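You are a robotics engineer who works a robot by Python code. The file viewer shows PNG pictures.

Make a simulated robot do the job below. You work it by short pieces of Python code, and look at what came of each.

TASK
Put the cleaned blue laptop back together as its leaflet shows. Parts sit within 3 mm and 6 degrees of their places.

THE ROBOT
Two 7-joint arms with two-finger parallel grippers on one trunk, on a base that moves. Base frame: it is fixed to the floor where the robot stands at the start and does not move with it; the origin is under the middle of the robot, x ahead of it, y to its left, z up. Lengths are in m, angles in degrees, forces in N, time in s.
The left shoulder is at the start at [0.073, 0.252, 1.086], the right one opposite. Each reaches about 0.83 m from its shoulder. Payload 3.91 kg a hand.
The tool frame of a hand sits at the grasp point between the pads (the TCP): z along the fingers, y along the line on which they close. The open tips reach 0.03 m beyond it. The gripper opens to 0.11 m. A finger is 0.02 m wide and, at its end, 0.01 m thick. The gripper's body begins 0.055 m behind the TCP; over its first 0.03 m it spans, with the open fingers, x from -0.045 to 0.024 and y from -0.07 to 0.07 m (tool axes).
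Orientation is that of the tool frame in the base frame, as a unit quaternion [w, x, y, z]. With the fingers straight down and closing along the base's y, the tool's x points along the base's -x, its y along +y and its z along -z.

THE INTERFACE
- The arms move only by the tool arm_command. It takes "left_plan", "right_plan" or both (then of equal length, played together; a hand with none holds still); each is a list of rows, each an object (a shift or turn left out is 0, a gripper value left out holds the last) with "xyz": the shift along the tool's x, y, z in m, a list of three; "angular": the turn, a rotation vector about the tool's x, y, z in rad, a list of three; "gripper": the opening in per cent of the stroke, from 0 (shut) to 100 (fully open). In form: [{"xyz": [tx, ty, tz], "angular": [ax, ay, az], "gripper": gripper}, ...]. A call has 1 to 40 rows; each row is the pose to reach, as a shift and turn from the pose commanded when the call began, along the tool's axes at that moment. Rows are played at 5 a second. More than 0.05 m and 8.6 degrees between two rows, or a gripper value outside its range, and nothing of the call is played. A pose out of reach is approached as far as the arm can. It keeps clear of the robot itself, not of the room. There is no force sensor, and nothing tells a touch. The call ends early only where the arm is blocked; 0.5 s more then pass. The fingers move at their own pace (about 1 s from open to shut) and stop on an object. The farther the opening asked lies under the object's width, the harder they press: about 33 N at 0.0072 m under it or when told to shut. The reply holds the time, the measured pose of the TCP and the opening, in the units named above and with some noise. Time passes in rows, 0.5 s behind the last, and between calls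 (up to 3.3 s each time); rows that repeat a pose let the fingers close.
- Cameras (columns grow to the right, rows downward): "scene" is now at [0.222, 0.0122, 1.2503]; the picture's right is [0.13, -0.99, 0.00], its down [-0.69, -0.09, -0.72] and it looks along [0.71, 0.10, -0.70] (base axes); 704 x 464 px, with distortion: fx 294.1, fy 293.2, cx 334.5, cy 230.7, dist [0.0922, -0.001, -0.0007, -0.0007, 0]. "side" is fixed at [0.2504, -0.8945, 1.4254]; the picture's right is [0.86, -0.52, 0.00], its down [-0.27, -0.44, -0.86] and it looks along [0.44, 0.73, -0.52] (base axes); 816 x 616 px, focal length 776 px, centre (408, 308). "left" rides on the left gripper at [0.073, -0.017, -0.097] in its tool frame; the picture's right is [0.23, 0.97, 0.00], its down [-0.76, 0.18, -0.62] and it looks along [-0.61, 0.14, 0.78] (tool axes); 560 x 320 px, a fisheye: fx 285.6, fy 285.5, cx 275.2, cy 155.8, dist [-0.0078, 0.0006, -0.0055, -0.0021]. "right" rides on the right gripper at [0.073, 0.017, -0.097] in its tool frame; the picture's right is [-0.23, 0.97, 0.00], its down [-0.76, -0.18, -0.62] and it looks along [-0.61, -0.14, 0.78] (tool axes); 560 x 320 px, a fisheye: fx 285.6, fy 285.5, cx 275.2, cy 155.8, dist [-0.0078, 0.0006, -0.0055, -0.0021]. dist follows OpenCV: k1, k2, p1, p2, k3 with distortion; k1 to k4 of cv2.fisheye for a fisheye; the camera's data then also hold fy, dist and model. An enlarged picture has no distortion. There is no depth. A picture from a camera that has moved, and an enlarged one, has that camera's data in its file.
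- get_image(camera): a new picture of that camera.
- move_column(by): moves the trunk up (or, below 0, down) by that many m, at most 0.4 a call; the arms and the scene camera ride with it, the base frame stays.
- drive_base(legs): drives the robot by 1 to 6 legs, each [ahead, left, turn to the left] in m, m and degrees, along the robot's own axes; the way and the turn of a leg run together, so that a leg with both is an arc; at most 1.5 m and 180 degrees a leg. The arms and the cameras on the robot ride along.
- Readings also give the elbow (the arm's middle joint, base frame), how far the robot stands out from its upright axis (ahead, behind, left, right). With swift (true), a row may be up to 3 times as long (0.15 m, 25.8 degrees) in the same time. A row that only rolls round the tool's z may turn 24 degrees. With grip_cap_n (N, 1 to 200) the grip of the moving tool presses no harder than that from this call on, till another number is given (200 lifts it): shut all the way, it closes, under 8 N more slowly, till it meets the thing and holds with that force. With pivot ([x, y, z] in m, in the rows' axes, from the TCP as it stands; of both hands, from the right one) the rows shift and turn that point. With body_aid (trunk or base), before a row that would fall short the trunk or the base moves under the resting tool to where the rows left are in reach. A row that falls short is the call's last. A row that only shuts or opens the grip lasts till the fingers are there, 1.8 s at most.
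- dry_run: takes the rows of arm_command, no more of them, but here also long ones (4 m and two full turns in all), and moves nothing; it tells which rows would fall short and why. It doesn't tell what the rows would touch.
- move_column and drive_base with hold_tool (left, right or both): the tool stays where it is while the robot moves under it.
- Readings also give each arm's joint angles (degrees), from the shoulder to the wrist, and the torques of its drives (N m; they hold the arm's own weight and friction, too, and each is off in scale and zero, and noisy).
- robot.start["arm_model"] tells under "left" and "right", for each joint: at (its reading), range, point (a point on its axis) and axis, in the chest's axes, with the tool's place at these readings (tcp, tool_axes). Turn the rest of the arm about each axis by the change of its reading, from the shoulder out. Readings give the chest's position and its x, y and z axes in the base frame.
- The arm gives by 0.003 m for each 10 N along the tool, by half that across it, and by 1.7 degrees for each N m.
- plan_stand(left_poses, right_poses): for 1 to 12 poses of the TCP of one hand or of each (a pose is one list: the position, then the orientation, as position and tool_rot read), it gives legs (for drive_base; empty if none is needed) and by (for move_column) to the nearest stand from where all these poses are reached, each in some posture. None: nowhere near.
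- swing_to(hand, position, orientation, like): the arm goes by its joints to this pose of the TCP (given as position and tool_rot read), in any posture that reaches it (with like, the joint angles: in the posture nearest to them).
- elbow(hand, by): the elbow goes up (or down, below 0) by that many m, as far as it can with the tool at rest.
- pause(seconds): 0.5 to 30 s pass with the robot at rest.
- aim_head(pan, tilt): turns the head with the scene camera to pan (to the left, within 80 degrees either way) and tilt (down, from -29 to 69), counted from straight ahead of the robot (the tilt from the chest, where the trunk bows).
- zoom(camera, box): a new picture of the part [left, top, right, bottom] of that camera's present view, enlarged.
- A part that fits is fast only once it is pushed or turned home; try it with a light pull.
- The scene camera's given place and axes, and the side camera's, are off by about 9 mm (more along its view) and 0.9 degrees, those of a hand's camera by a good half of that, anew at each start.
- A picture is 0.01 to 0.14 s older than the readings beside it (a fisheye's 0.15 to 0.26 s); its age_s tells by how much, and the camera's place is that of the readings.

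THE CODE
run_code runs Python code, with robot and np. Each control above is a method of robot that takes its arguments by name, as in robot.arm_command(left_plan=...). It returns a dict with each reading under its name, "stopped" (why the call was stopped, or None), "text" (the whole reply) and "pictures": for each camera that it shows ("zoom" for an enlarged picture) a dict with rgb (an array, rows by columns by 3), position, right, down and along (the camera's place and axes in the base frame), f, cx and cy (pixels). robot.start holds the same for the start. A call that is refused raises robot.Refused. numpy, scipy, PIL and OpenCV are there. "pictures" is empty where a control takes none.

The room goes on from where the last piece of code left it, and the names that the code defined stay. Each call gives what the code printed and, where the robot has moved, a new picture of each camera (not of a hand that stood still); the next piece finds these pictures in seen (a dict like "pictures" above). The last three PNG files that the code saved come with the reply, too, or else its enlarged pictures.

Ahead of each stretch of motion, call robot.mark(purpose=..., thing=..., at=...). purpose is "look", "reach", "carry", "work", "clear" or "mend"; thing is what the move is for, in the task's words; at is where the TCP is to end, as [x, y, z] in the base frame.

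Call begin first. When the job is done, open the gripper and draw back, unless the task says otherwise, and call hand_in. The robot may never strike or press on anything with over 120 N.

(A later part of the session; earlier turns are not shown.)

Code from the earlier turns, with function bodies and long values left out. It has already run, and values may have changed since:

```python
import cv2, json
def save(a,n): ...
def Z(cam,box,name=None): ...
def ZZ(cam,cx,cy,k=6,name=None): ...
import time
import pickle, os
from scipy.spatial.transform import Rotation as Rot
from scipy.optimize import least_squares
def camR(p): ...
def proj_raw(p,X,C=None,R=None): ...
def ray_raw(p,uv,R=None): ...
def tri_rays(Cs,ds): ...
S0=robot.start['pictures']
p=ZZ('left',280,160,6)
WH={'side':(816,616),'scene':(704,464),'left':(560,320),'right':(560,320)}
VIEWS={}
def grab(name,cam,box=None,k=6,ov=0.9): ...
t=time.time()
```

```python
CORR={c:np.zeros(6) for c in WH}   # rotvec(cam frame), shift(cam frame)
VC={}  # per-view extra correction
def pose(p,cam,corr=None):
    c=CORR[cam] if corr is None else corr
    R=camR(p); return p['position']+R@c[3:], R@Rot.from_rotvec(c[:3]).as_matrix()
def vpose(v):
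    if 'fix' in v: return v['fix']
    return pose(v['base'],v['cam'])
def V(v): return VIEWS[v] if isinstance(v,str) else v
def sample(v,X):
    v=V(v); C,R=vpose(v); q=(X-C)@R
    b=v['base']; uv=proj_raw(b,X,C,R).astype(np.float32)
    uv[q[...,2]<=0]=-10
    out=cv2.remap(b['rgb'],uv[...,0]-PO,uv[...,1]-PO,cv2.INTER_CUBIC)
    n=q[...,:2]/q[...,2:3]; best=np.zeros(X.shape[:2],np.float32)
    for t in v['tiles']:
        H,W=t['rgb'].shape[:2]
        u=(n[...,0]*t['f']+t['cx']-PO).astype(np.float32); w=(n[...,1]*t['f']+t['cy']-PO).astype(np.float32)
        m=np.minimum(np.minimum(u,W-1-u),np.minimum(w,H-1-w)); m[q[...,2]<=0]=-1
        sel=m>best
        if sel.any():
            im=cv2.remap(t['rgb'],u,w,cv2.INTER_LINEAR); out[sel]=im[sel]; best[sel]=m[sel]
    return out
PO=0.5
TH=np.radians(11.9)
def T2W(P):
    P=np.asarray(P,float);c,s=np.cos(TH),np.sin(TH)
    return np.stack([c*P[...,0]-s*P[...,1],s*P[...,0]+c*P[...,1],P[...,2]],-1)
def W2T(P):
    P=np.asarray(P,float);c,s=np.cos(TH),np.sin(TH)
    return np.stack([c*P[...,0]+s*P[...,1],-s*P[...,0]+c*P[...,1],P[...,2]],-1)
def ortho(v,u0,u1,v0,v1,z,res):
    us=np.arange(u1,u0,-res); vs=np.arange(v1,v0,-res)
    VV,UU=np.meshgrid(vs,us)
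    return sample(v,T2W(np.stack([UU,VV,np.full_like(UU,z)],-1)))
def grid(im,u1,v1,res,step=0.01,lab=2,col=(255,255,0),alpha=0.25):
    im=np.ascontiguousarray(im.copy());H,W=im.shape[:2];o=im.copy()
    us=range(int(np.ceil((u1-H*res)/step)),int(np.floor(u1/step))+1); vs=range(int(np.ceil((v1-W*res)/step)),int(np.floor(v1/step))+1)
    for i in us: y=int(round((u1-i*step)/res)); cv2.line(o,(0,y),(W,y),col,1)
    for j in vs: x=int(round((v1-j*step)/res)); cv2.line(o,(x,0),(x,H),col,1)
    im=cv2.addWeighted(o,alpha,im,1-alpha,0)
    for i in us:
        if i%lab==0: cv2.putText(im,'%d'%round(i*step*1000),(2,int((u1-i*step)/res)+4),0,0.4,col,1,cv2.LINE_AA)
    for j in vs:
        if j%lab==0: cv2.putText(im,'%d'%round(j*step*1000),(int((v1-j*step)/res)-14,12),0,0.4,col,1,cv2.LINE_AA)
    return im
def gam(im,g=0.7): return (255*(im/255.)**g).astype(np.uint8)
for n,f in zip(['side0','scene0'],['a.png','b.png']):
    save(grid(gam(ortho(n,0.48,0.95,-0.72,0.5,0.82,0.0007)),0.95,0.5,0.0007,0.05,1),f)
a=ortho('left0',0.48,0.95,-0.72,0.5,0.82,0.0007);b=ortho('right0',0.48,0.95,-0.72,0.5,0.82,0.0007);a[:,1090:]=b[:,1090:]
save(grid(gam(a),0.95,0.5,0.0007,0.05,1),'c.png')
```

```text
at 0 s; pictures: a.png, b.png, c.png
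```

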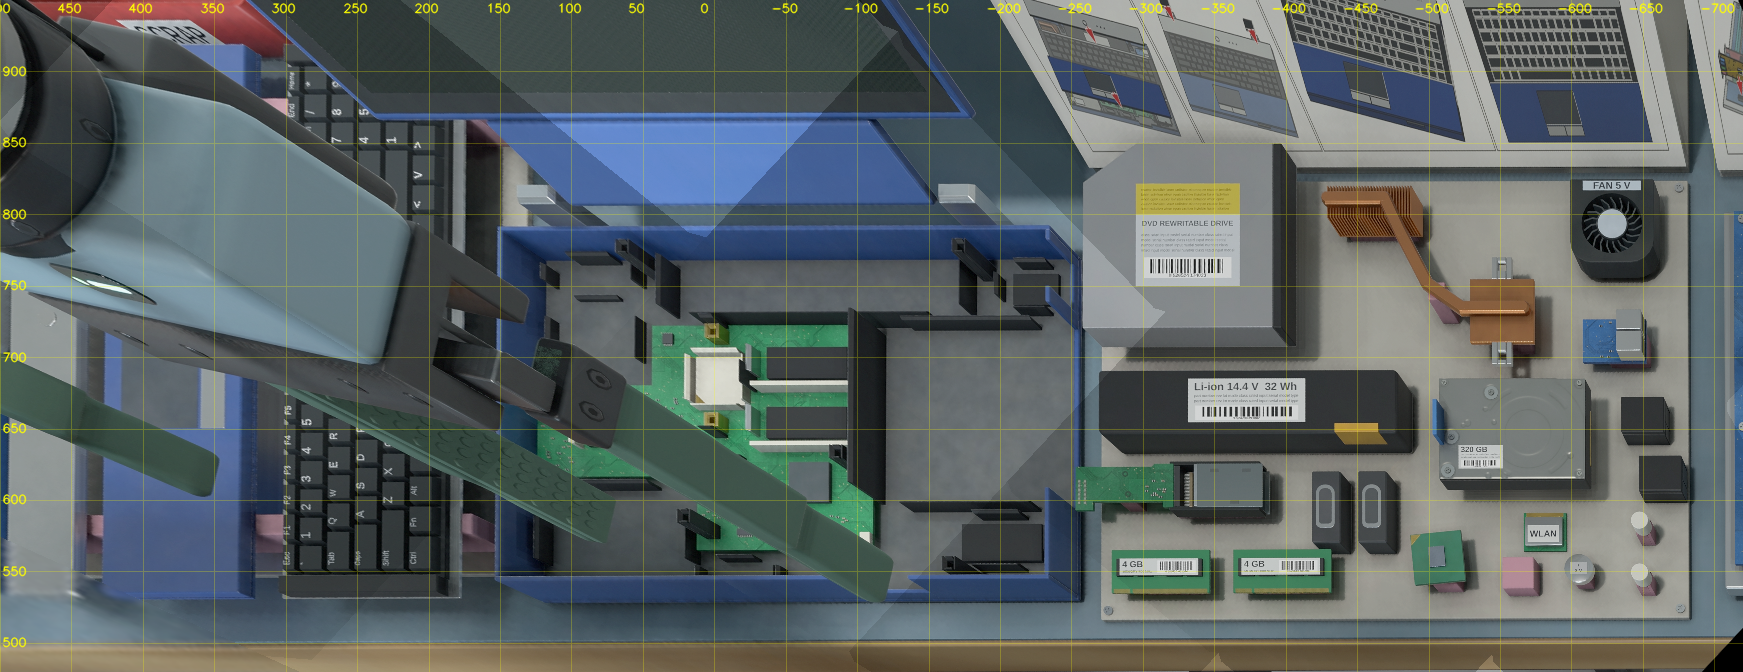

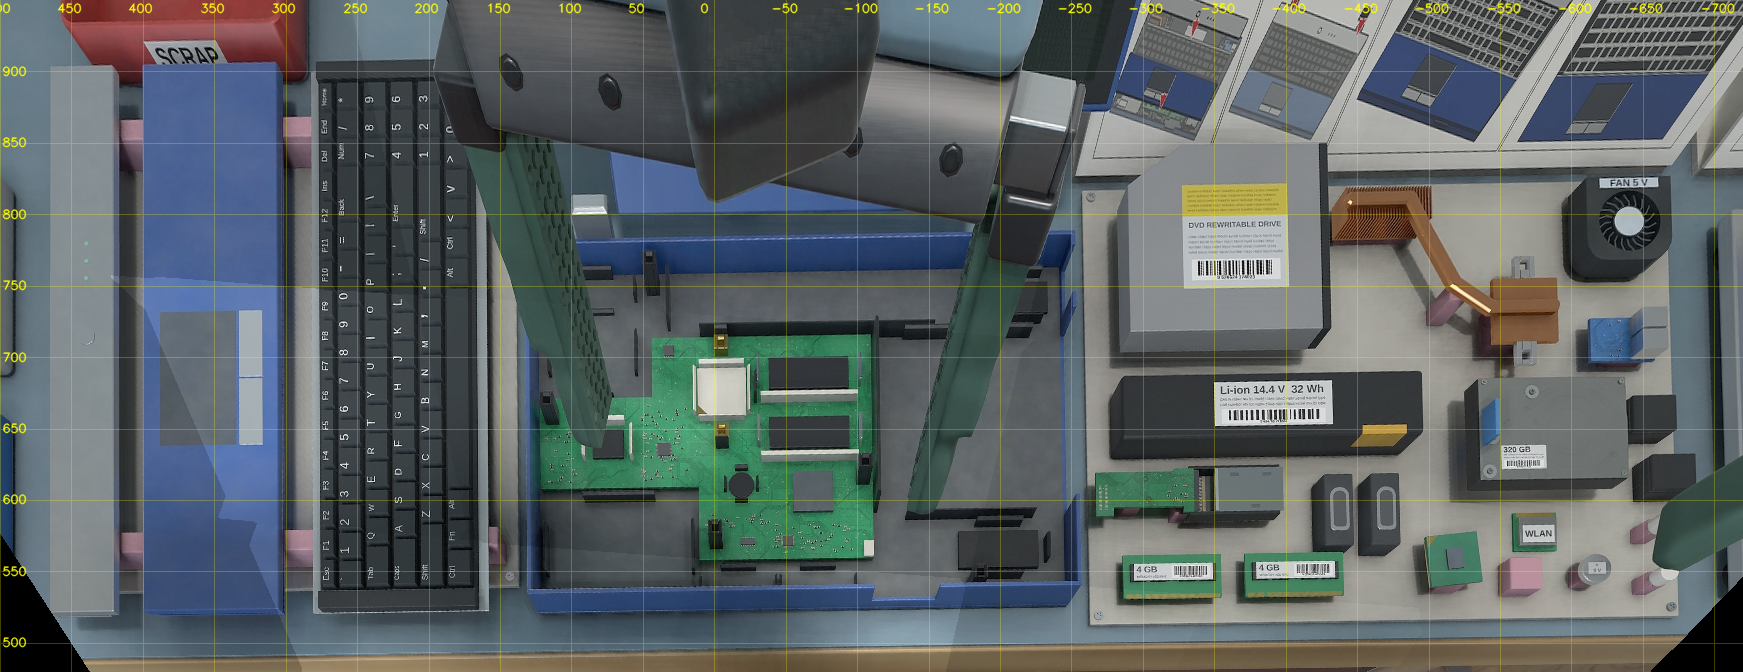

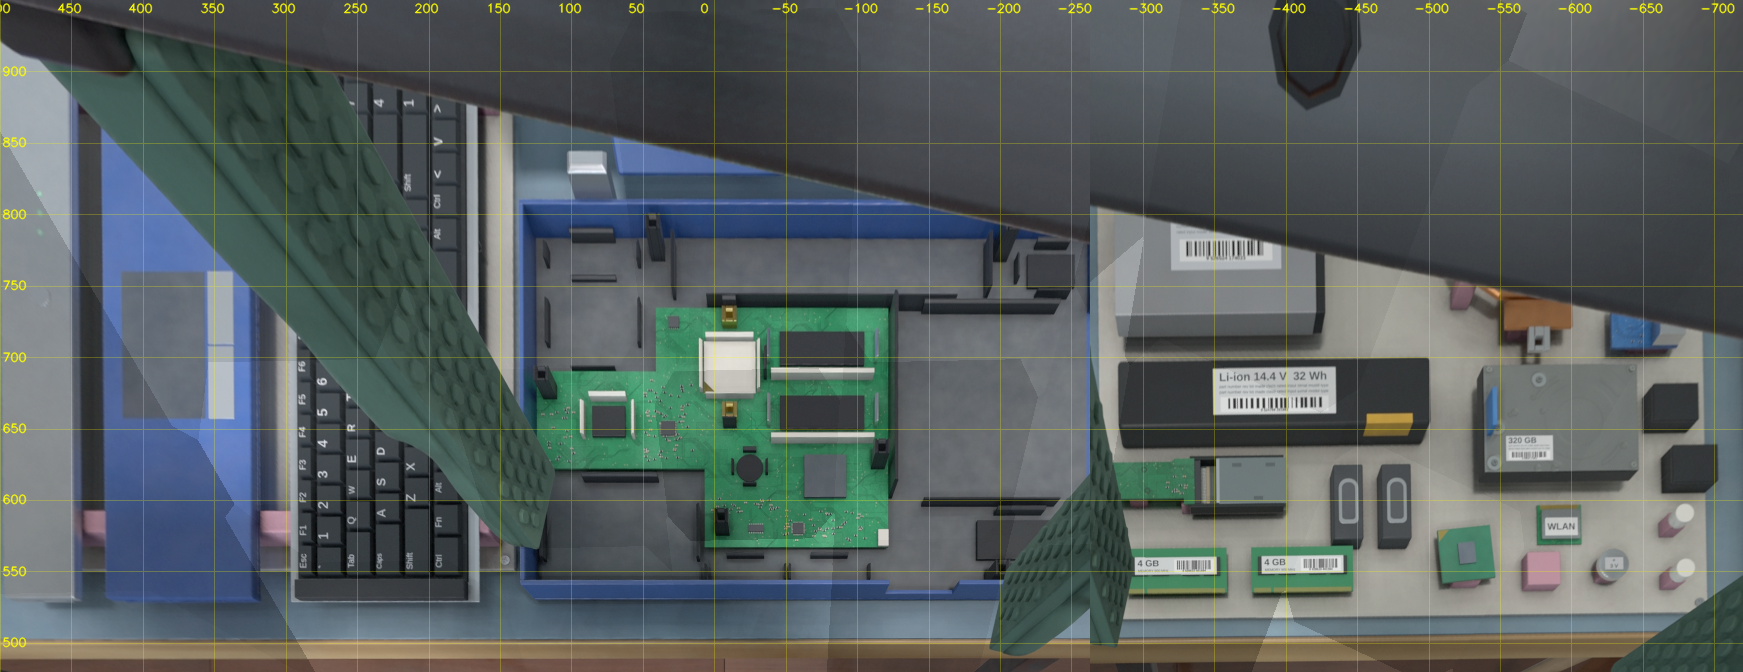

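```python
def onz(v,uv,z):
    v=V(v);C,R=vpose(v);d=ray_raw(v['base'],uv,R);return W2T(C+d*(z-C[2])/d[2])
print('leg mid',onz('scene0',(397,416),0),'leg left',onz('scene0',(70,460),0),'side leg left',onz('side0',(95,456),0))
print('wheel',onz('side0',(18,590),0.08),onz('side0',(18,590),0.15))
def Rtool(yaw):  # yaw: deg in table frame, 0 = fingers close along table v
    return Rot.from_euler('z',np.degrees(TH)+yaw,degrees=True)*Rot.from_quat([0,1,0,0])
def quat(R): q=R.as_quat(); return [float(q[3]),float(q[0]),float(q[1]),float(q[2])]
def P7(u,v,z,yaw): return [float(a) for a in T2W([u,v,z])]+quat(Rtool(yaw))
r=robot.plan_stand(right_poses=[P7(0.79,-0.63,0.87,0),P7(0.79,-0.63,0.96,0),P7(0.79,0.08,0.89,0),P7(0.73,0.08,0.96,0),P7(0.55,-0.64,0.87,0),P7(0.56,0.07,0.87,0)],left_poses=[P7(0.71,0.42,0.88,90),P7(0.71,0.22,0.88,90),P7(0.76,-0.06,0.9,90),P7(0.57,-0.06,0.9,90)])
print(r['text'])
ZZ('side',60,560,4,'a.png')
```

```text
leg mid [ 0.5212 -0.2827  0.    ] leg left [0.5101 0.7901 0.    ] side leg left [0.5235 0.8067 0.    ]
wheel [0.2028 0.4215 0.08  ] [0.1954 0.3514 0.15  ]
legs: [[0.3, 0.0, 0.0], [0.0, 0.0, 30.0]]
by: 0.1
at 0 s; pictures: scene, side, a.png
```

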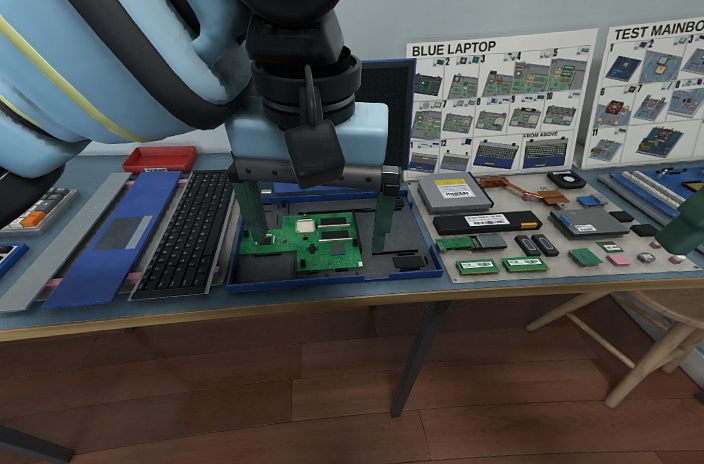

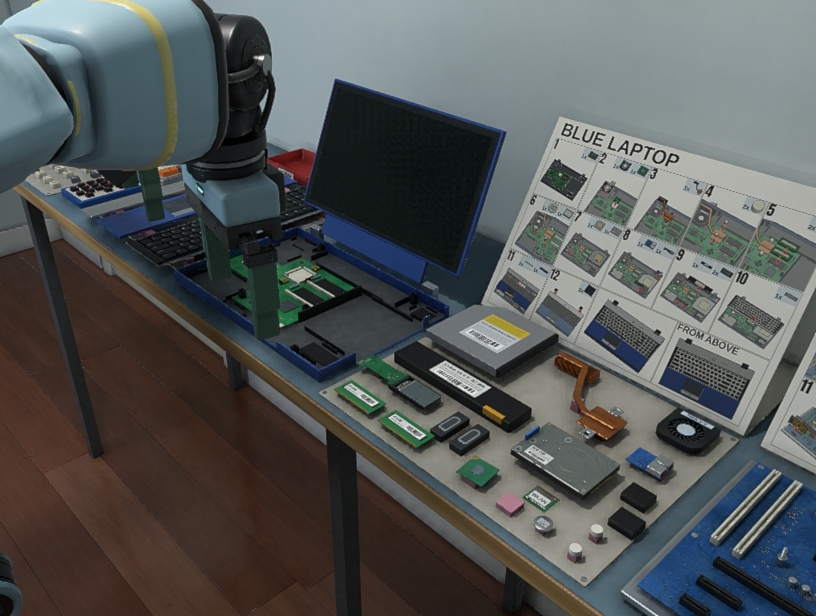

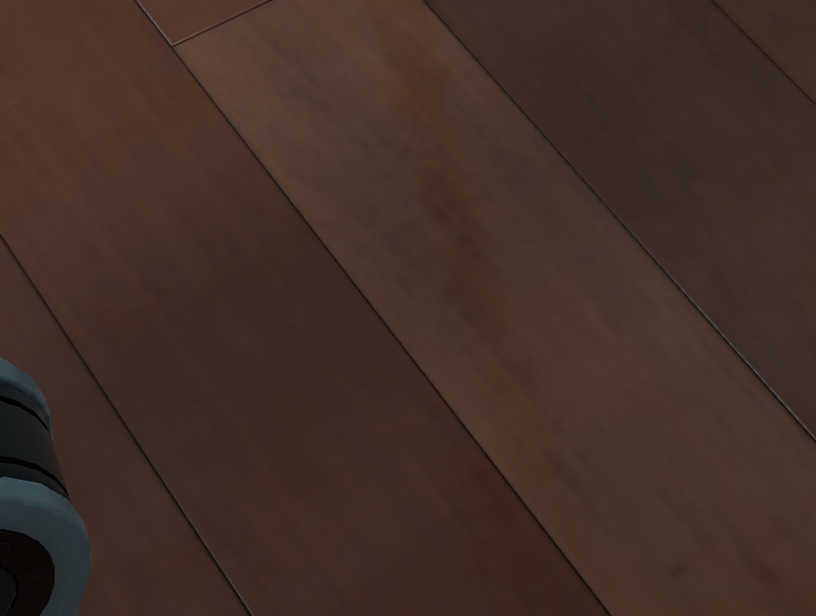

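```python
def plane_img(v,O,A,B,shape,res):
    ii,jj=np.mgrid[0:shape[0],0:shape[1]]
    X=O+ii[...,None]*res*A+jj[...,None]*res*B
    return sample(v,X)
def hplane(u0,u1,v0,v1,z,res):
    return (T2W([u1,v1,z]),T2W([-1,0,0]),T2W([0,-1,0]),(int((u1-u0)/res),int((v1-v0)/res)),res)
clahe=cv2.createCLAHE(2.0,(8,8))
sift=cv2.SIFT_create(contrastThreshold=0.02)
def toN(v,X):
    C,R=vpose(V(v));q=(X-C)@R;return q/np.linalg.norm(q,axis=-1,keepdims=True)
def match_plane(names,pl,maxd=0.05,half=14,minc=0.85,pairs=None):
    O,A,B,shape,res=pl
    G={n:cv2.cvtColor(plane_img(n,*pl),cv2.COLOR_RGB2GRAY) for n in names}
    K={n:sift.detectAndCompute(clahe.apply(G[n]),None) for n in names}
    out=[]
    for i,a in enumerate(names):
        for b in names[i+1:]:
            if pairs is not None and (a,b) not in pairs: continue
            if K[a][1] is None or K[b][1] is None: continue
            ms=cv2.BFMatcher().knnMatch(K[a][1],K[b][1],k=2); seen_=set(); n0=len(out)
            for mm in ms:
                if len(mm)<2: continue
                m,m2=mm
                if m.distance>0.8*m2.distance: continue
                ka,kb=K[a][0][m.queryIdx],K[b][0][m.trainIdx]
                pa=np.round(ka.pt).astype(int);pb=np.round(kb.pt).astype(int)
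                if np.linalg.norm(pa-pb)*res>maxd or abs((ka.angle-kb.angle+180)%360-180)>20: continue
                key=(pa[0]//10,pa[1]//10)
                if key in seen_: continue
                h=half;s=4
                if min(pa.min(),pb.min())<h+s+1 or max(pa[0],pb[0])>shape[1]-h-s-2 or max(pa[1],pb[1])>shape[0]-h-s-2: continue
                T=G[a][pa[1]-h:pa[1]+h+1,pa[0]-h:pa[0]+h+1];I=G[b][pb[1]-h-s:pb[1]+h+s+1,pb[0]-h-s:pb[0]+h+s+1]
                c=cv2.matchTemplate(I,T,cv2.TM_CCOEFF_NORMED);y,x=np.unravel_index(c.argmax(),c.shape)
                if c.max()<minc or y in(0,2*s) or x in(0,2*s): continue
                g=np.array([c[y,x+1]-c[y,x-1],c[y+1,x]-c[y-1,x]])/2
                Hs=np.array([[c[y,x+1]-2*c[y,x]+c[y,x-1],(c[y+1,x+1]+c[y-1,x-1]-c[y+1,x-1]-c[y-1,x+1])/4],[0,c[y+1,x]-2*c[y,x]+c[y-1,x]]]);Hs[1,0]=Hs[0,1]
                ev=np.linalg.eigvalsh(-Hs)
                if ev[0]<0.008: continue
                d=-np.linalg.solve(Hs,g)
                if np.abs(d).max()>1: continue
                qb=pb+np.array([x-s,y-s])+d; seen_.add(key)
                Xa=O+pa[1]*res*A+pa[0]*res*B;Xb=O+qb[1]*res*A+qb[0]*res*B
                out.append({a:toN(a,Xa),b:toN(b,Xb)})
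            print(a,b,len(out)-n0,end='; ')
    print()
    return out
N0=['side0','scene0','left0','right0']
M0=match_plane(N0,hplane(0.48,0.92,-0.72,0.48,0.83,0.0004))
def tri(obs):
    Cs=[];ds=[]
    for n,d in obs.items():
        C,R=vpose(V(n));Cs.append(C);ds.append(R@d)
    return tri_rays(Cs,ds)
# leaflet plane
pts=[tri({'scene0':toN('scene0',S0['scene']['position']+ray_raw(S0['scene'],a)),'side0':toN('side0',S0['side']['position']+ray_raw(S0['side'],b))}) for a,b in [((406,43),(560,117)),((570,171),(745,435)),((412,96),(539,201))]]
print([(W2T(p[0]),p[1]) for p in pts])
```

```text
side0 scene0 183; side0 left0 102; side0 right0 96; scene0 left0 188; scene0 right0 115; left0 right0 78; 
[(array([ 0.9973, -0.2531,  1.0715]), [np.float64(0.0001349530456445999), np.float64(0.0001349530456446657)]), (array([ 0.8441, -0.678 ,  0.8111]), [np.float64(0.002306525889761424), np.float64(0.00230652588976144)]), (array([ 0.9398, -0.2736,  0.9702]), [np.float64(0.009265983803580872), np.float64(0.009265983803580492)])]
at 0 s; pictures: none, as the robot has not moved
```

```python
up=np.array([0.997-0.844,0,1.0715-0.811]);up/=np.linalg.norm(up)
LEAF=(T2W([1.0,-0.22,1.078]),T2W(-up),T2W([0,-1,0]),(640,1600),0.0005)
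M1=match_plane(['side0','scene0'],LEAF)
M2=match_plane(N0,hplane(0.1,0.8,-0.7,0.9,0.0,0.001),maxd=0.08,minc=0.8)
from scipy.sparse import lil_matrix
SIG={'side':(np.radians(0.55),0.006),'scene':(np.radians(0.55),0.006),'left':(np.radians(0.3),0.0033),'right':(np.radians(0.3),0.0033)}
CAMS=['side','scene','left','right']
def build(M):
    names=sorted({n for m in M for n in m}); idx={n:i for i,n in enumerate(names)}
    pi=[];vi=[];d=[]
    for k,m in enumerate(M):
        for n,x in m.items(): pi.append(k);vi.append(idx[n]);d.append(x)
    return names,np.array(pi),np.array(vi),np.array(d)
def res_pts(Cs,Rs,pi,vi,d,npt):
    D=np.einsum('nij,nj->ni',Rs[vi],d);C=Cs[vi]
    P=np.eye(3)-D[:,:,None]*D[:,None,:]
    A=np.zeros((npt,3,3));b=np.zeros((npt,3));np.add.at(A,pi,P);np.add.at(b,pi,np.einsum('nij,nj->ni',P,C))
    X=np.linalg.solve(A+1e-9*np.eye(3),b[...,None])[...,0]
    w=X[pi]-C;e=np.einsum('nij,nj->ni',P,w)/np.linalg.norm(w,axis=1)[:,None]
    return e,X
def BA(M,extra=None,nx=0,x0e=None,sig=3e-4,verbose=True):
    names,pi,vi,d=build(M)
    def f(x):
        for i,c in enumerate(CAMS): CORR[c]=x[6*i:6*i+6]
        PR=[vpose(V(n)) for n in names];Cs=np.array([p[0] for p in PR]);Rs=np.array([p[1] for p in PR])
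        e,X=res_pts(Cs,Rs,pi,vi,d,len(M)); f.e=e;f.X=X
        r=np.linalg.norm(e,axis=1)/sig; w=np.sqrt(np.log1p(r*r)/(r*r+1e-12))
        out=[(e/sig*w[:,None]).ravel()*0.5]
        for c in CAMS: out.append(np.r_[CORR[c][:3]/SIG[c][0],CORR[c][3:]/SIG[c][1]])
        if extra: out.append(extra(x[24:]))
        return np.concatenate(out)
    x0=np.concatenate([CORR[c] for c in CAMS]+([x0e] if nx else []))
    s=least_squares(f,x0,x_scale=0.003);f(s.x)
    cov=np.linalg.inv(s.jac.T@s.jac);sd=np.sqrt(np.diag(cov))
    if verbose:
        r=np.linalg.norm(f.e,axis=1);print('median err mrad',np.median(r)*1e3,'inliers',(r<2*sig).mean())
        for i,c in enumerate(CAMS): print(c,np.degrees(CORR[c][:3]).round(2),(CORR[c][3:]*1e3).round(1),'sd',(sd[6*i+3:6*i+6]*1e3).round(1))
    return s,f
MM=M0+M1+M2
s,f=BA(MM,sig=3e-3);s,f=BA(MM,sig=3e-4)
```

```text
side0 scene0 850; 
side0 scene0 0; side0 left0 5; side0 right0 0; scene0 left0 3; scene0 right0 1; left0 right0 0; 
median err mrad 0.07996924477714443 inliers 0.9941394201110426
side [ 0.33 -0.02 -0.42] [-4.1 -1.5 -2.3] sd [4.5 4.7 5.5]
scene [0.42 0.13 0.45] [ 5.3 -4.7 -7.3] sd [3.5 3.  3.2]
left [ 0.28  0.03 -0.34] [-0.2 -0.7  3.5] sd [2.8 2.4 2.7]
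right [0.06 0.12 0.21] [ 1.1 -0.3 -0.1] sd [3.  2.5 2.7]
median err mrad 0.02907210482353982 inliers 0.9623689080814312
side [ 0.22  0.06 -0.37] [-5.6 -3.9 -5.5] sd [3.5 3.2 5. ]
scene [ 0.46 -0.12  0.41] [ 8.2 -4.1 -9.6] sd [2.6 2.2 2.2]
left [ 0.42  0.16 -0.36] [-1.4  0.5  3.9] sd [2.6 2.2 2.2]
right [-0.09  0.1   0.27] [ 3. -2.  1.] sd [2.2 2.1 2.1]
at 0 s; pictures: none, as the robot has not moved
```

```python
names,pi,vi,d=build(MM); r=np.zeros(len(MM)); np.maximum.at(r,pi,np.linalg.norm(f.e,axis=1))
XT=W2T(f.X); good=r<2e-4
def zs(u0,u1,v0,v1,XT_=None):
    X=XT[good] if XT_ is None else XT_
    s=X[(X[:,0]>u0)&(X[:,0]<u1)&(X[:,1]>v0)&(X[:,1]<v1)&(X[:,2]>0.7)&(X[:,2]<0.9)]
    return len(s),np.percentile(s[:,2],[10,50,90]).round(4) if len(s) else None
for n,b in dict(pcbF=(.56,.6,-.11,0),pcbL=(.61,.66,.02,.12),dvd=(.72,.82,-.4,-.3),bat=(.63,.69,-.44,-.33),ram1=(.53,.57,-.36,-.28),ram2=(.53,.57,-.44,-.37),hdd=(.61,.68,-.62,-.52),card=(.59,.63,-.33,-.27),kbN=(.53,.65,.17,.28),kbF=(.75,.9,.17,.28),wlan=(.56,.6,-.6,-.56),spk=(.57,.62,-.48,-.42),fan=(.75,.83,-.67,-.6)).items(): print(n,zs(*b))
print('floor',XT[good&(XT[:,2]<0.2)])
ZZ('side',245,280,5,'a.png');ZZ('scene',385,215,4.5,'b.png');ZZ('scene',250,215,4.5,'c.png')
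```

```text
pcbF (19, array([0.8353, 0.8365, 0.8485]))
pcbL (9, array([0.8354, 0.8364, 0.8393]))
dvd (52, array([0.856 , 0.856 , 0.8562]))
bat (145, array([0.8464, 0.8466, 0.8468]))
ram1 (18, array([0.8404, 0.8408, 0.8412]))
ram2 (33, array([0.8405, 0.8407, 0.841 ]))
hdd (10, array([0.8507, 0.8509, 0.8509]))
card (21, array([0.8437, 0.8439, 0.8442]))
kbN (54, array([0.8522, 0.8524, 0.8525]))
kbF (7, array([0.8513, 0.8521, 0.8521]))
wlan (30, array([0.8322, 0.8325, 0.8327]))
spk (19, array([0.84  , 0.8407, 0.8409]))
fan (13, array([0.8429, 0.8429, 0.843 ]))
floor [[ 0.693   0.8379  0.0144]
 [ 0.4061  0.8076  0.0138]
 [ 0.5935  0.8036  0.0139]
 [ 0.7022  0.2926 -0.0026]]
at 0 s; pictures: a.png, b.png, c.png
```

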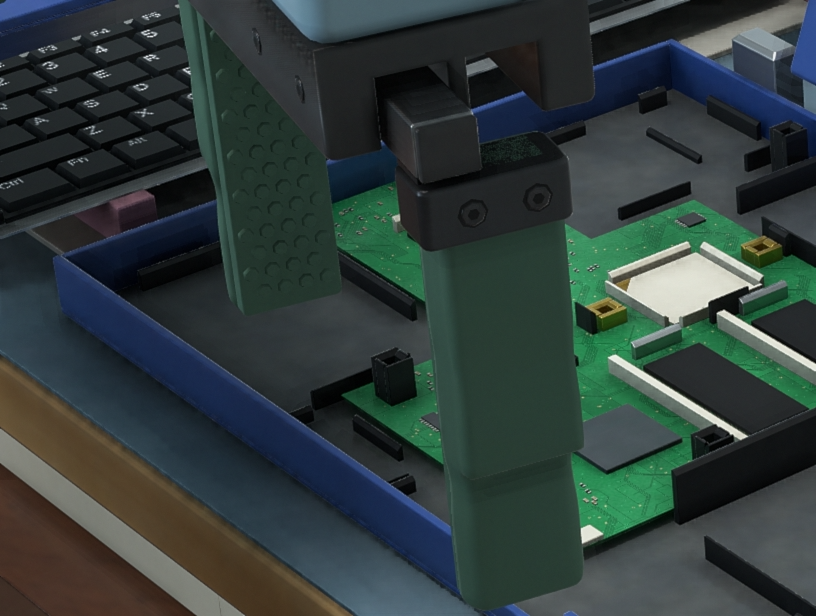

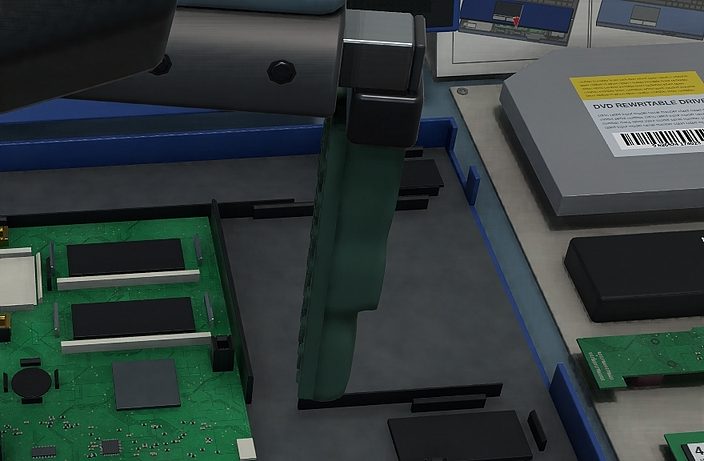

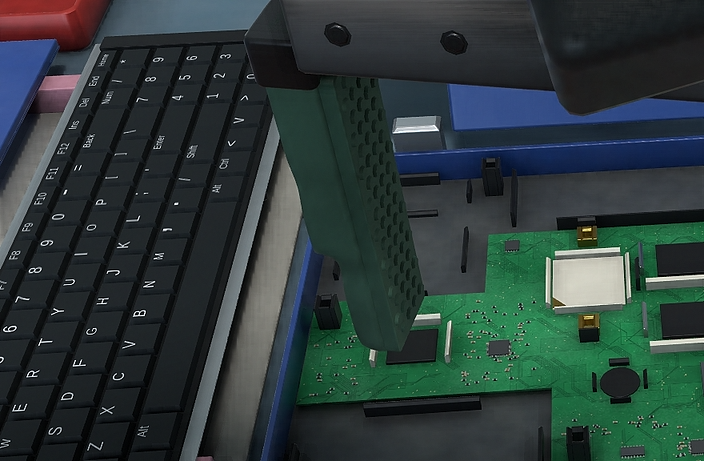

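```python
AM=robot.start['arm_model']
def FK(hand,q,full=False):
    m=AM[hand];R=np.eye(3);t=np.zeros(3);pts=[]
    for i in range(7):
        a=np.array(m['axis'][i]);a/=np.linalg.norm(a);p=np.array(m['point'][i])
        pts.append(R@p+t)
        Ri=Rot.from_rotvec(a*np.radians(q[i]-m['at'][i])).as_matrix()
        t=R@(p-Ri@p)+t;R=R@Ri
    P=R@np.array(m['tcp'])+t;Rt=R@np.array(m['tool_axes']).T
    return (P,Rt,pts) if full else (P,Rt)
CH0=(np.array(robot.start['chest position']),np.array(robot.start['chest axes']).T)
def IK(hand,Pc,Rc,q0,w=0.002):
    rg=np.array(AM[hand]['range']);q0=np.clip(q0,rg[:,0]+1,rg[:,1]-1)
    def g(q):
        P,R=FK(hand,q);return np.r_[(P-Pc)*1000,Rot.from_matrix(R@Rc.T).as_rotvec()*300,(q-q0)*w]
    s=least_squares(g,q0,bounds=(rg[:,0],rg[:,1]));return s.x,np.linalg.norm(s.fun[:6])
def to_chest(bu,bv,bh,dz,u,v,z,yaw):
    Rb=Rot.from_euler('z',np.degrees(TH)+bh,degrees=True).as_matrix();B=T2W([bu,bv,0])
    Rc=Rb@CH0[1];C=B+Rb@CH0[0]+[0,0,dz]
    return Rc.T@(T2W([u,v,z])-C),Rc.T@Rtool(yaw).as_matrix()
# max shoulder-wrist distance
for e in [2,10,20,30,40,60]:
    q=np.array(AM['right']['at']);q[3]=e;P,R,pts=FK('right',q,True);print(e,np.linalg.norm(pts[5]-pts[1]).round(4),end='; ')
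print()
TR=[('fanP',.785,-.63,.865,0),('fanS',.735,.08,.865,0),('hcL',.785,.08,.885,0),('hcP',.64,-.66,.865,0),('nut',.545,-.655,.87,0),('hddS',.57,.11,.875,90),('hddS2',.57,.11,.875,-90),('wlS',.64,.07,.87,90),('ramP',.55,-.32,.87,0),('card',.57,-.2,.87,90),('card2',.57,-.2,.87,-90),('hi',.55,-.32,.98,0)]
for bu,bv in [(0.18,-0.02),(0.2,-0.02),(0.22,-0.02)]:
    print(bu,bv)
    for n,u,v,z,y in TR:
        Pc,Rc=to_chest(bu,bv,0,0,u,v,z,y);q,e=IK('right',Pc,Rc,np.array(AM['right']['at']));print('  ',n,q.round(0),round(e,1))
```

```text
2 0.641; 10 0.6428; 20 0.6407; 30 0.6338; 40 0.622; 60 0.5844; 
0.18 -0.02
   fanP [-57. 141.  44.  13. 134. -82. -29.] 0.0
   fanS [-64. 147.  90. 108.  83. -70.  76.] 197.7
   hcL [-62. 147.  90. 104.  85. -69.  71.] 213.8
   hcP [-15. 109.  22.  73. 111. -71. -10.] 0.0
   nut [-11.  79.  46.  93.  82. -94.  -4.] 0.0
   hddS [-65. 147.  90. 126.  83. -71.   3.] 194.8
   hddS2 [-65. 147.  91. 121.  87. -71. 172.] 199.1
   wlS [-64. 147.  90. 118.  83. -73.  -5.] 167.5
   ramP [-10. 123.  27. 135.  95. -60.  62.] 0.0
   card [-24. 145.  45. 130. 100. -55. -10.] 0.0
   card2 [-21. 147.  41. 130. 101. -52. 169.] 0.0
   hi [  7. 123.  30. 133. 114. -72.  54.] 0.0
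0.2 -0.02
   fanP [-46. 133.  39.  37. 129. -75. -20.] 0.0
   fanS [-64. 147.  90. 110.  83. -70.  78.] 192.0
   hcL [-62. 147.  90. 105.  86. -69.  73.] 206.8
   hcP [ -7. 104.  18.  78. 106. -73.  -8.] 0.0
   nut [-15.  76.  52.  97.  81. -96.  -5.] 0.0
   hddS [-65. 147.  90. 128.  82. -72.   5.] 194.3
   hddS2 [-66. 147.  91. 122.  87. -71. 172.] 200.5
   wlS [-64. 147.  90. 120.  83. -74.  -3.] 164.7
   ramP [ -9. 120.  26. 139.  93. -61.  65.] 0.0
   card [-23. 144.  44. 134.  98. -55.  -6.] 0.0
   card2 [-20. 147.  40. 134. 100. -51. 172.] 2.4
   hi [ 10. 120.  29. 136. 114. -74.  56.] 0.0
0.22 -0.02
   fanP [-40. 128.  36.  48. 126. -72. -16.] 0.0
   fanS [-65. 147.  90. 112.  83. -71.  80.] 186.8
   hcL [-62. 147.  90. 107.  86. -70.  75.] 200.3
   hcP [  0.  97.  18.  82.  98. -78.  -6.] 0.0
   nut [-18.  72.  57.  99.  79. -98.  -6.] 0.0
   hddS [-65. 147.  90. 130.  82. -72.   8.] 194.5
   hddS2 [-66. 147.  91. 124.  88. -71. 172.] 202.9
   wlS [-65. 147.  90. 122.  83. -74.  -0.] 162.5
   ramP [ -7. 117.  25. 143.  91. -64.  67.] 0.0
   card [-23. 144.  44. 138.  96. -55.  -2.] 0.0
   card2 [-17. 147.  38. 137. 101. -49. 172.] 10.5
   hi [ 13. 117.  29. 140. 113. -76.  58.] 0.0
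at 0 s; pictures: none, as the robot has not moved
```

```python
rng=np.random.default_rng(0)
def IKall(hand,Pc,Rc,n=25):
    rg=np.array(AM[hand]['range']);out=[]
    for i in range(n):
        q,e=IK(hand,Pc,Rc,rng.uniform(rg[:,0],rg[:,1]),w=0.0005)
        if e<0.5: out.append((min((q-rg[:,0]).min(),(rg[:,1]-q).min()),q))
    return sorted(out,key=lambda a:-a[0])
for n,u,v,z,y in TR:
    Pc,Rc=to_chest(0.2,-0.02,0,0,u,v,z,y);o=IKall('right',Pc,Rc,14)
    print(n,len(o))
    for m,q in o[:3]:
        el=CH0[0]+CH0[1]@FK('right',q,True)[2][3];print('    ',round(m),q.round(0),'elbow(robot frame)',el.round(2))
```

```text
fanP 9
     29 [119.  17.  95.  37. -93. -86. -54.] elbow(robot frame) [ 0.38 -0.38  1.07]
     16 [-47. 131.  45.  37. 124. -76. -19.] elbow(robot frame) [ 0.31 -0.49  1.11]
     15 [-47. 132.  42.  37. 127. -75. -20.] elbow(robot frame) [ 0.31 -0.49  1.12]
fanS 6
     15 [ 123.   -8. -100.   61.  -83.   82. -111.] elbow(robot frame) [ 0.4  -0.17  1.09]
     14 [ 124.   -9. -101.   61.   99.  -81.   69.] elbow(robot frame) [ 0.4  -0.17  1.1 ]
     8 [  99.  -13.  -60.   61.   53. -107.   62.] elbow(robot frame) [ 0.37 -0.15  0.98]
hcL 4
     8 [ 121.  -15.  -94.   40.  -87.   88. -125.] elbow(robot frame) [ 0.39 -0.14  1.08]
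     8 [ 121.  -15.  -94.   40.  -87.   88. -125.] elbow(robot frame) [ 0.39 -0.14  1.09]
     8 [116. -15. -81.  40.  80. -93.  55.] elbow(robot frame) [ 0.39 -0.14  1.06]
hcP 12
     35 [-26.  98.  45.  78.  97. -80.  -6.] elbow(robot frame) [ 0.14 -0.58  1.11]
     30 [116.  84. -90.  78.  90. -85.  -6.] elbow(robot frame) [ 0.14 -0.58  1.08]
     25 [ 144.   17.  122.   78. -124.  -60.  -79.] elbow(robot frame) [ 0.36 -0.37  1.19]
nut 8
     33 [129.  10. 101.  97.  83.  77.  75.] elbow(robot frame) [ 0.39 -0.34  1.13]
     25 [-37.  78.  68.  97.  86. -90.  -4.] elbow(robot frame) [ 0.04 -0.58  1.06]
     19 [-15.  76.  52.  97.  81. -96.  -5.] elbow(robot frame) [ 0.04 -0.58  1.03]
hddS 4
     15 [122.  -8. -94.  93.  91. -86.  11.] elbow(robot frame) [ 0.4  -0.18  1.09]
     0 [ 138.  -11. -109.   93.  -73.   68. -172.] elbow(robot frame) [ 0.38 -0.16  1.17]
     0 [  94.  -12.  -70.   93.   62. -115.    4.] elbow(robot frame) [ 0.36 -0.16  0.95]
hddS2 7
     10 [ 103.   -9.  -78.   93. -107.  105.    8.] elbow(robot frame) [ 0.38 -0.17  0.99]
     10 [ 103.   -9.  -78.   93. -107.  105.    8.] elbow(robot frame) [ 0.38 -0.17  0.99]
     3 [ 127.   -8.  -99.   93.   96.  -80. -169.] elbow(robot frame) [ 0.4  -0.17  1.12]
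wlS 3
     22 [124.  -1. -98.  88.  94. -82.  -1.] elbow(robot frame) [ 0.4  -0.21  1.1 ]
     0 [ 162.  -23. -141.   88.  -24.   44.  150.] elbow(robot frame) [ 0.31 -0.1   1.26]
     0 [  93.   -6.  -64.   88.   58. -115.   -9.] elbow(robot frame) [ 0.37 -0.19  0.94]
ramP 5
     5 [ 118.   74.  -92.  139.  -94.   87. -116.] elbow(robot frame) [ 0.19 -0.56  1.08]
     5 [ -16.  115.   36.  139.  -89.   69. -115.] elbow(robot frame) [ 0.2  -0.55  1.17]
     5 [ -20.  113.   40.  139.  -90.   71. -115.] elbow(robot frame) [ 0.2  -0.55  1.16]
card 5
     10 [-37. 136.  60. 134.  92. -69.  -5.] elbow(robot frame) [ 0.32 -0.46  1.17]
     3 [-24. 144.  45. 134.  97. -55.  -6.] elbow(robot frame) [ 0.31 -0.43  1.23]
     0 [ 163.   30. -143.  134.  -78.   46.  172.] elbow(robot frame) [ 0.31 -0.4   1.27]
card2 7
     10 [  97.   47.  -69.  134. -100.  103.   -7.] elbow(robot frame) [ 0.3  -0.47  0.99]
     10 [ 141.   45. -117.  134.  -89.   71.   -5.] elbow(robot frame) [ 0.32 -0.47  1.16]
     10 [-35. 137.  57. 134. -87.  67.  -5.] elbow(robot frame) [ 0.32 -0.46  1.18]
hi 5
     8 [ -42.  107.   89.  136.  -75.   97. -116.] elbow(robot frame) [ 0.19 -0.56  1.12]
     8 [144.  73. -97. 136. 106. -96.  64.] elbow(robot frame) [ 0.19 -0.56  1.13]
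     8 [ 20. 135.  14. 136. 123. -59.  47.] elbow(robot frame) [ 0.15 -0.48  1.32]
at 0 s; pictures: none, as the robot has not moved
```

```python
LOG=[]
def keep(r):
    LOG.append({k:(v if k!='pictures' else {c:{a:b for a,b in p.items() if a!='rgb'} for c,p in v.items()}) for k,v in r.items()}); return r
keep(robot.start)
robot.mark(purpose='reach',thing='fan',at=[float(a) for a in T2W([0.78,-0.62,0.87])])
r=keep(robot.drive_base(legs=[[0.194,0.0,11.7]]));print(r['text']);print(r['pictures'].keys())
```

```text
time_s: 2.1
left_position: [0.5945, 0.1575, 1.0681]
left_tool_rot: [0.0, -0.104, 0.995, 0.001]
left_finger_gap: 0.1098
left_joint angles: [124.6, 17.7, -64.1, 103.8, 100.9, -115.2, 89.5]
left_joint torques: [19.9, 0.58, 8.72, -0.3, -0.01, -0.27, -0.16]
left_elbow: [0.5062, 0.419, 1.1196]
right_position: [0.6709, -0.1835, 1.0947]
right_tool_rot: [0.001, -0.103, 0.995, 0.0]
right_finger_gap: 0.11
right_joint angles: [8.0, 132.9, 38.8, 110.7, 129.3, -83.8, 41.5]
right_joint torques: [13.03, 7.73, 6.26, -4.41, 0.23, 0.14, -0.34]
right_elbow: [0.468, -0.4108, 1.2992]
trunk travel left (down, up): [-0.35, 0.164]
robot x, y, heading: [0.1871, 0.0201, 11.8]
stands out: [0.485, 0.307, 0.395, 0.564]
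chest position: [0.2399, 0.0298, 1.0971]
chest axes: [[0.8414, 0.1765, -0.5108], [-0.2053, 0.9787, 0.0001], [0.4999, 0.1048, 0.8597]]
head pan, tilt: [7.7, 44.3]
dict_keys([])
at 2 s; pictures: scene, right, left, side
```

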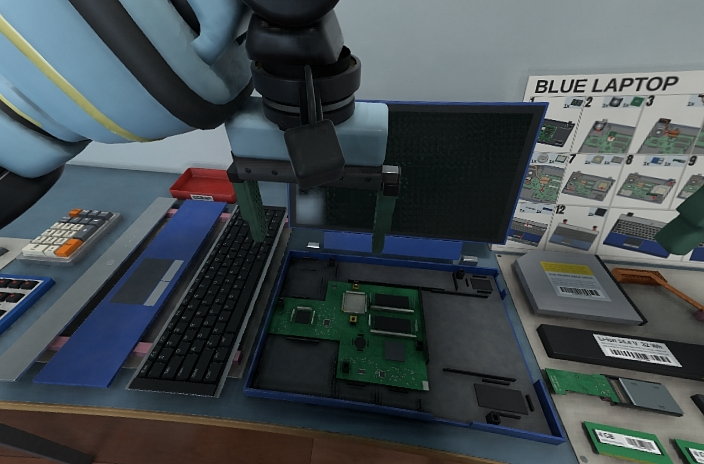

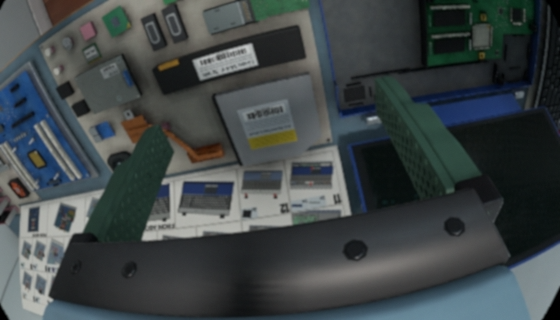

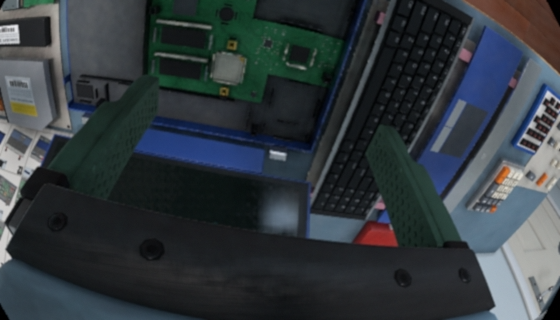

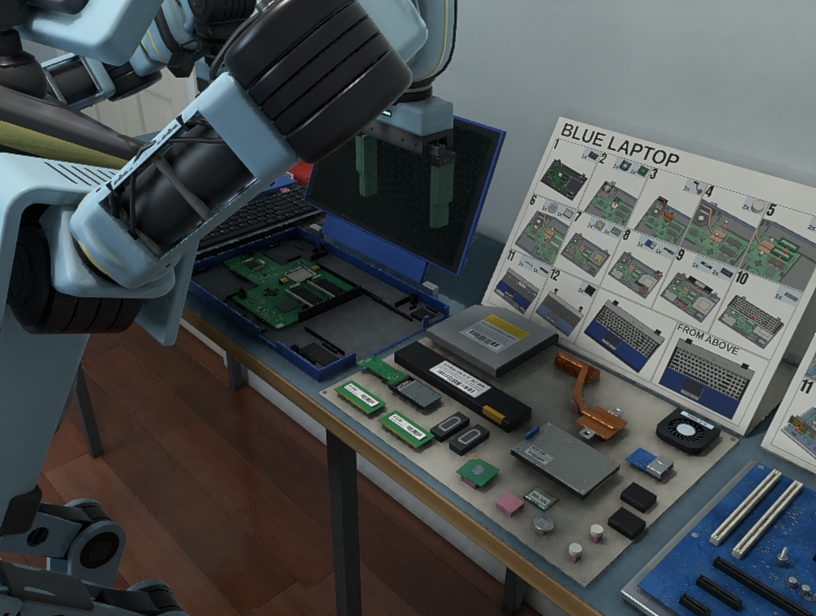

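```python
t=time.time()
grab('side1','side',[170,110,530,400])
grab('scene1','scene',[0,130,704,464])
grab('left1','left',[0,0,540,215])
grab('right1','right',[20,0,540,200])
print(time.time()-t)
N1=['side0','side1','scene0','scene1','left0','left1','right0','right1']
new=['side1','scene1','left1','right1']
pairs=[(a,b) for i,a in enumerate(N1) for b in N1[i+1:] if (a in new or b in new) and (a,b)!=('side0','side1')]
M3=match_plane(N1,hplane(0.48,0.92,-0.72,0.48,0.84,0.0004),pairs=pairs,maxd=0.03)
MM=M0+M1+M2+M3
s,f=BA(MM,sig=2e-3);s,f=BA(MM,sig=2e-4)
save(np.zeros((8,8,3),np.uint8),'a.png')
```

```text
119.46461129188538
side0 scene1 93; side0 left1 85; side0 right1 129; side1 scene0 101; side1 scene1 103; side1 left0 27; side1 left1 42; side1 right0 99; side1 right1 174; scene0 scene1 323; scene0 left1 91; scene0 right1 150; scene1 left0 91; scene1 left1 157; scene1 right0 62; scene1 right1 145; left0 left1 162; left0 right1 35; left1 right0 37; left1 right1 179; right0 right1 157; 
median err mrad 0.16028688131363947 inliers 0.9824021658872754
side [ 0.32  0.34 -0.44] [-6.5 -2.4 -9.6] sd [3.1 3.5 3.5]
scene [ 0.63 -0.09  0.48] [  7.9  -4.7 -10.6] sd [1.8 2.  1.8]
left [ 0.12 -0.06 -0.14] [0.7 1.1 5.3] sd [1.7 1.8 1.9]
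right [-0.07 -0.1   0.41] [4.6 0.8 2.5] sd [2.1 2.1 2.1]
median err mrad 0.08711283909093046 inliers 0.791041102633522
side [ 0.2  0.4 -0.4] [ -7.2  -5.3 -14.7] sd [2.9 2.3 3. ]
scene [ 0.62 -0.05  0.44] [  8.1  -5.2 -12.8] sd [1.6 1.8 1.7]
left [ 0.22 -0.07 -0.12] [0.2 2.1 4.1] sd [1.6 1.7 1.9]
right [-0.2  -0.34  0.38] [4.8 0.9 1.4] sd [2.1 2.  2. ]
at 2 s; pictures: a.png
```

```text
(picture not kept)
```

```python
def rel(a,b):
    pa,pb=V(a)['base'],V(b)['base'];Ra=camR(pa);return (pb['position']-pa['position'])@Ra*1000,np.degrees(Rot.from_matrix(Ra.T@camR(pb)).as_rotvec())
for a,b in [('scene','left'),('scene','right'),('left','right')]:
    print(a,b,rel(a+'0',b+'0'),rel(a+'1',b+'1'))
for c in ['scene','left','right']:
    p0,p1=V(c+'0')['base'],V(c+'1')['base'];R=camR(p1)@camR(p0).T
    print(c,np.degrees(Rot.from_matrix(R).as_rotvec()),p1['position']-R@p0['position'])
print(V('left1')['base']['position'],V('right1')['base']['position'],seen['right']['position'],V('scene1')['base']['position'])
```

```text
scene left (array([ -6.1712, -32.9562, 156.4236]), array([ -5.6038,  11.0152, 175.5425])) (array([ -5.4604, -33.6502, 156.9551]), array([ -5.5161,  10.9984, 175.4478]))
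scene right (array([307.2385, -27.9132, 109.0258]), array([ -20.1262,   -9.971 , -163.0396])) (array([308.4738, -27.2139, 109.9667]), array([ -20.2545,  -10.0798, -163.0382]))
left right (array([-308.4541,  -33.9786,  -64.8008]), array([ -0.1821, -16.3634,  20.5422])) (array([-308.9218,  -35.8547,  -63.9199]), array([ -0.0761, -16.3903,  20.6226]))
scene [ 0.0068 -0.0309 11.8456] [ 0.186   0.0188 -0.    ]
left [-0.0939 -0.0678 11.8815] [0.1881 0.0163 0.    ]
right [-0.0759  0.0397 11.8018] [ 0.1854  0.0162 -0.001 ]
[0.5263 0.1267 1.1649] [ 0.5954 -0.1819  1.1931] [ 0.5954 -0.1819  1.1931] [0.4001 0.0761 1.2504]
at 2 s; pictures: none, as the robot has not moved
```

```python
def key(n): return 'side' if V(n)['cam']=='side' else n
NOISE={}
def vpose(v):
    if 'fix' in v: return v['fix']
    C,R=pose(v['base'],v['cam'])
    e=v.get('noise')
    if e is None: return C,R
    return C+e[3:],Rot.from_rotvec(e[:3]).as_matrix()@R
def BA2(M,extra=None,x0e=None,sig=1e-4,verbose=True,nfev=15):
    names,pi,vi,d=build(M)
    free=[n for n in names if V(n)['cam']!='side']
    for n in free: V(n).pop('fix',None)
    ne=0 if x0e is None else len(x0e)
    def f(x):
        for i,c in enumerate(CAMS): CORR[c]=x[6*i:6*i+6].copy()
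        for i,n in enumerate(free): V(n)['noise']=x[24+6*i:30+6*i].copy()
        PR=[vpose(V(n)) for n in names];Cs=np.array([p[0] for p in PR]);Rs=np.array([p[1] for p in PR])
        e,X=res_pts(Cs,Rs,pi,vi,d,len(M)); f.e=e;f.X=X
        r=np.linalg.norm(e,axis=1)/sig; w=np.sqrt(np.log1p(r*r)/(r*r+1e-12))
        out=[(e/sig*w[:,None]).ravel()*0.5]
        for c in CAMS: out.append(np.r_[CORR[c][:3]/SIG[c][0],CORR[c][3:]/SIG[c][1]])
        for n in free: out.append(np.r_[V(n)['noise'][:3]/np.radians(0.06),V(n)['noise'][3:]/0.0007])
        if extra: out.append(extra(x[24+6*len(free):],X))
        return np.concatenate(out)
    x0=np.concatenate([CORR[c] for c in CAMS]+[V(n).get('noise',np.zeros(6)) for n in free]+([x0e] if ne else []))
    s=least_squares(f,x0,x_scale=0.003,max_nfev=nfev);f(s.x)
    cov=np.linalg.inv(s.jac.T@s.jac);sd=np.sqrt(np.diag(cov))
    r=np.zeros(len(M)); np.maximum.at(r,pi,np.linalg.norm(f.e,axis=1)); f.r=r
    if verbose:
        print('median err mrad',np.median(r)*1e3,'inliers',(r<2e-4).mean())
        for i,c in enumerate(CAMS): print(c,np.degrees(CORR[c][:3]).round(2),(CORR[c][3:]*1e3).round(1),'sd',(sd[6*i+3:6*i+6]*1e3).round(1))
        for n in free: print(' ',n,np.degrees(V(n)['noise'][:3]).round(2),(V(n)['noise'][3:]*1e3).round(1))
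    return s,f
s,f=BA2(MM,sig=3e-4,verbose=False);s,f=BA2(MM,sig=1e-4)
XT=W2T(f.X);good=f.r<1.5e-4
REG=dict(pcbF=(.56,.6,-.1,-.02),pcbL=(.61,.66,.02,.05),dvd=(.72,.82,-.4,-.3),bat=(.63,.69,-.44,-.33),ram1=(.53,.57,-.36,-.28),ram2=(.53,.57,-.44,-.37),hdd=(.61,.68,-.62,-.52),card=(.59,.63,-.33,-.27),kbN=(.53,.65,.17,.28),kbF=(.75,.9,.17,.28),wlan=(.56,.6,-.6,-.56),spk=(.57,.62,-.48,-.42),fan=(.75,.83,-.67,-.6))
for n,b in REG.items(): print(n,zs(*b))
print('floor',XT[good&(XT[:,2]<0.2)])
```

```text
median err mrad 0.035754224732443614 inliers 0.9008122077282796
side [ 0.3   0.19 -0.38] [-6.  -3.4 -8.5] sd [3.1 2.8 3.3]
scene [ 0.63 -0.08  0.49] [ 6.6 -4.2 -9.9] sd [1.8 2.  2. ]
left [ 0.31  0.17 -0.21] [0.2 1.7 4.5] sd [1.8 1.9 2. ]
right [-0.26  0.18  0.4 ] [ 3.6 -1.7  1.6] sd [2.1 2.  2.1]
  left0 [-0.05 -0.05  0.03] [ 0.2 -0.1  0.1]
  left1 [ 0.04  0.07 -0.02] [-0.1  0.1 -0.3]
  right0 [-0.03 -0.02 -0.02] [-0.2 -0.3 -0.4]
  right1 [0.04 0.01 0.01] [0.2 0.5 0.4]
  scene0 [0.   0.01 0.  ] [0.4 0.3 0. ]
  scene1 [ 0.01 -0.01 -0.01] [-0.4 -0.4  0.1]
pcbF (28, array([0.8348, 0.8353, 0.8358]))
pcbL (5, array([0.8357, 0.8358, 0.8363]))
dvd (590, array([0.8558, 0.8559, 0.856 ]))
bat (691, array([0.8461, 0.8461, 0.8462]))
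ram1 (51, array([0.84  , 0.8401, 0.8402]))
ram2 (69, array([0.8398, 0.84  , 0.8401]))
hdd (27, array([0.8502, 0.8502, 0.8503]))
card (81, array([0.8433, 0.8435, 0.8435]))
kbN (280, array([0.8515, 0.8521, 0.8523]))
kbF (155, array([0.852 , 0.8522, 0.8524]))
wlan (24, array([0.8316, 0.8318, 0.832 ]))
spk (34, array([0.8395, 0.84  , 0.8402]))
fan (13, array([0.8426, 0.8427, 0.8427]))
floor [[ 0.7006  0.8452  0.0091]
 [ 0.4118  0.8145  0.0086]
 [ 0.6004  0.8106  0.0086]
 [ 0.7071  0.2945 -0.0018]]
at 2 s; pictures: none, as the robot has not moved
```

```python
def mountR(h):
    s=1 if h=='left' else -1; az=np.radians(13.13)*s; el=np.radians(38.58)
    right=np.array([np.sin(az),np.cos(az),0]); along=np.array([-np.sin(el)*np.cos(az),np.sin(el)*np.sin(az),np.cos(el)])
    return np.array([right,np.cross(along,right),along]).T
MOUNT={'left':(np.array([0.073,-0.017,-0.097]),mountR('left')),'right':(np.array([0.073,0.017,-0.097]),mountR('right'))}
def toolpose(v):
    v=V(v);h=v['cam'];C,R=vpose(v);c=CORR[h]
    R0=R@Rot.from_rotvec(c[:3]).as_matrix().T;C0=C-R0@c[3:]
    Rt=R0@MOUNT[h][1].T;return C0-Rt@MOUNT[h][0],Rt
for n in ['left0','left1','right0','right1']:
    P,R=toolpose(n);print(n,P,np.degrees((Rot.from_matrix(R)*Rot.from_quat([0,1,0,0]).inv()).as_rotvec()))
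def padview(view,hv,y,res=0.0001,x0=-0.018,x1=0.018,z0=-0.02,z1=0.04):
    P,R=toolpose(hv)
    im=plane_img(view,P+R@[x0,y,z0],R[:,2],R[:,0],(int((z1-z0)/res),int((x1-x0)/res)),res);im=gam(im,0.55).copy()
    for x in(-0.01,0,0.01): cv2.line(im,(int(round((x-x0)/res)),0),(int(round((x-x0)/res)),im.shape[0]),(255,255,0),1)
    for z in(0,0.03): cv2.line(im,(0,int(round((z-z0)/res))),(im.shape[1],int(round((z-z0)/res))),(255,255,0),1)
    cv2.putText(im,'%s %s %.3f'%(view,hv,y),(5,15),0,0.5,(255,255,255),1);return im
save(np.hstack([padview('scene0','left0',0.055),padview('left0','left0',0.055),padview('side0','left0',0.055),padview('left0','left0',-0.055),padview('scene0','left0',-0.055)]),'a.png')
save(np.hstack([padview('side0','right0',0.055),padview('side1','right1',0.055),padview('right0','right0',0.055),padview('right0','right0',-0.055)]),'b.png')
```

```text
left0 [0.428  0.0532 1.0677] [-0.0607  0.032   0.0332]
left1 [0.5941 0.1583 1.0675] [-0.064   0.0703 11.8635]
right0 [ 0.4328 -0.2966  1.0968] [-0.0194 -0.1199 -0.0234]
right1 [ 0.6706 -0.1831  1.0965] [-0.0111 -0.0539 11.8161]
at 2 s; pictures: a.png, b.png
```

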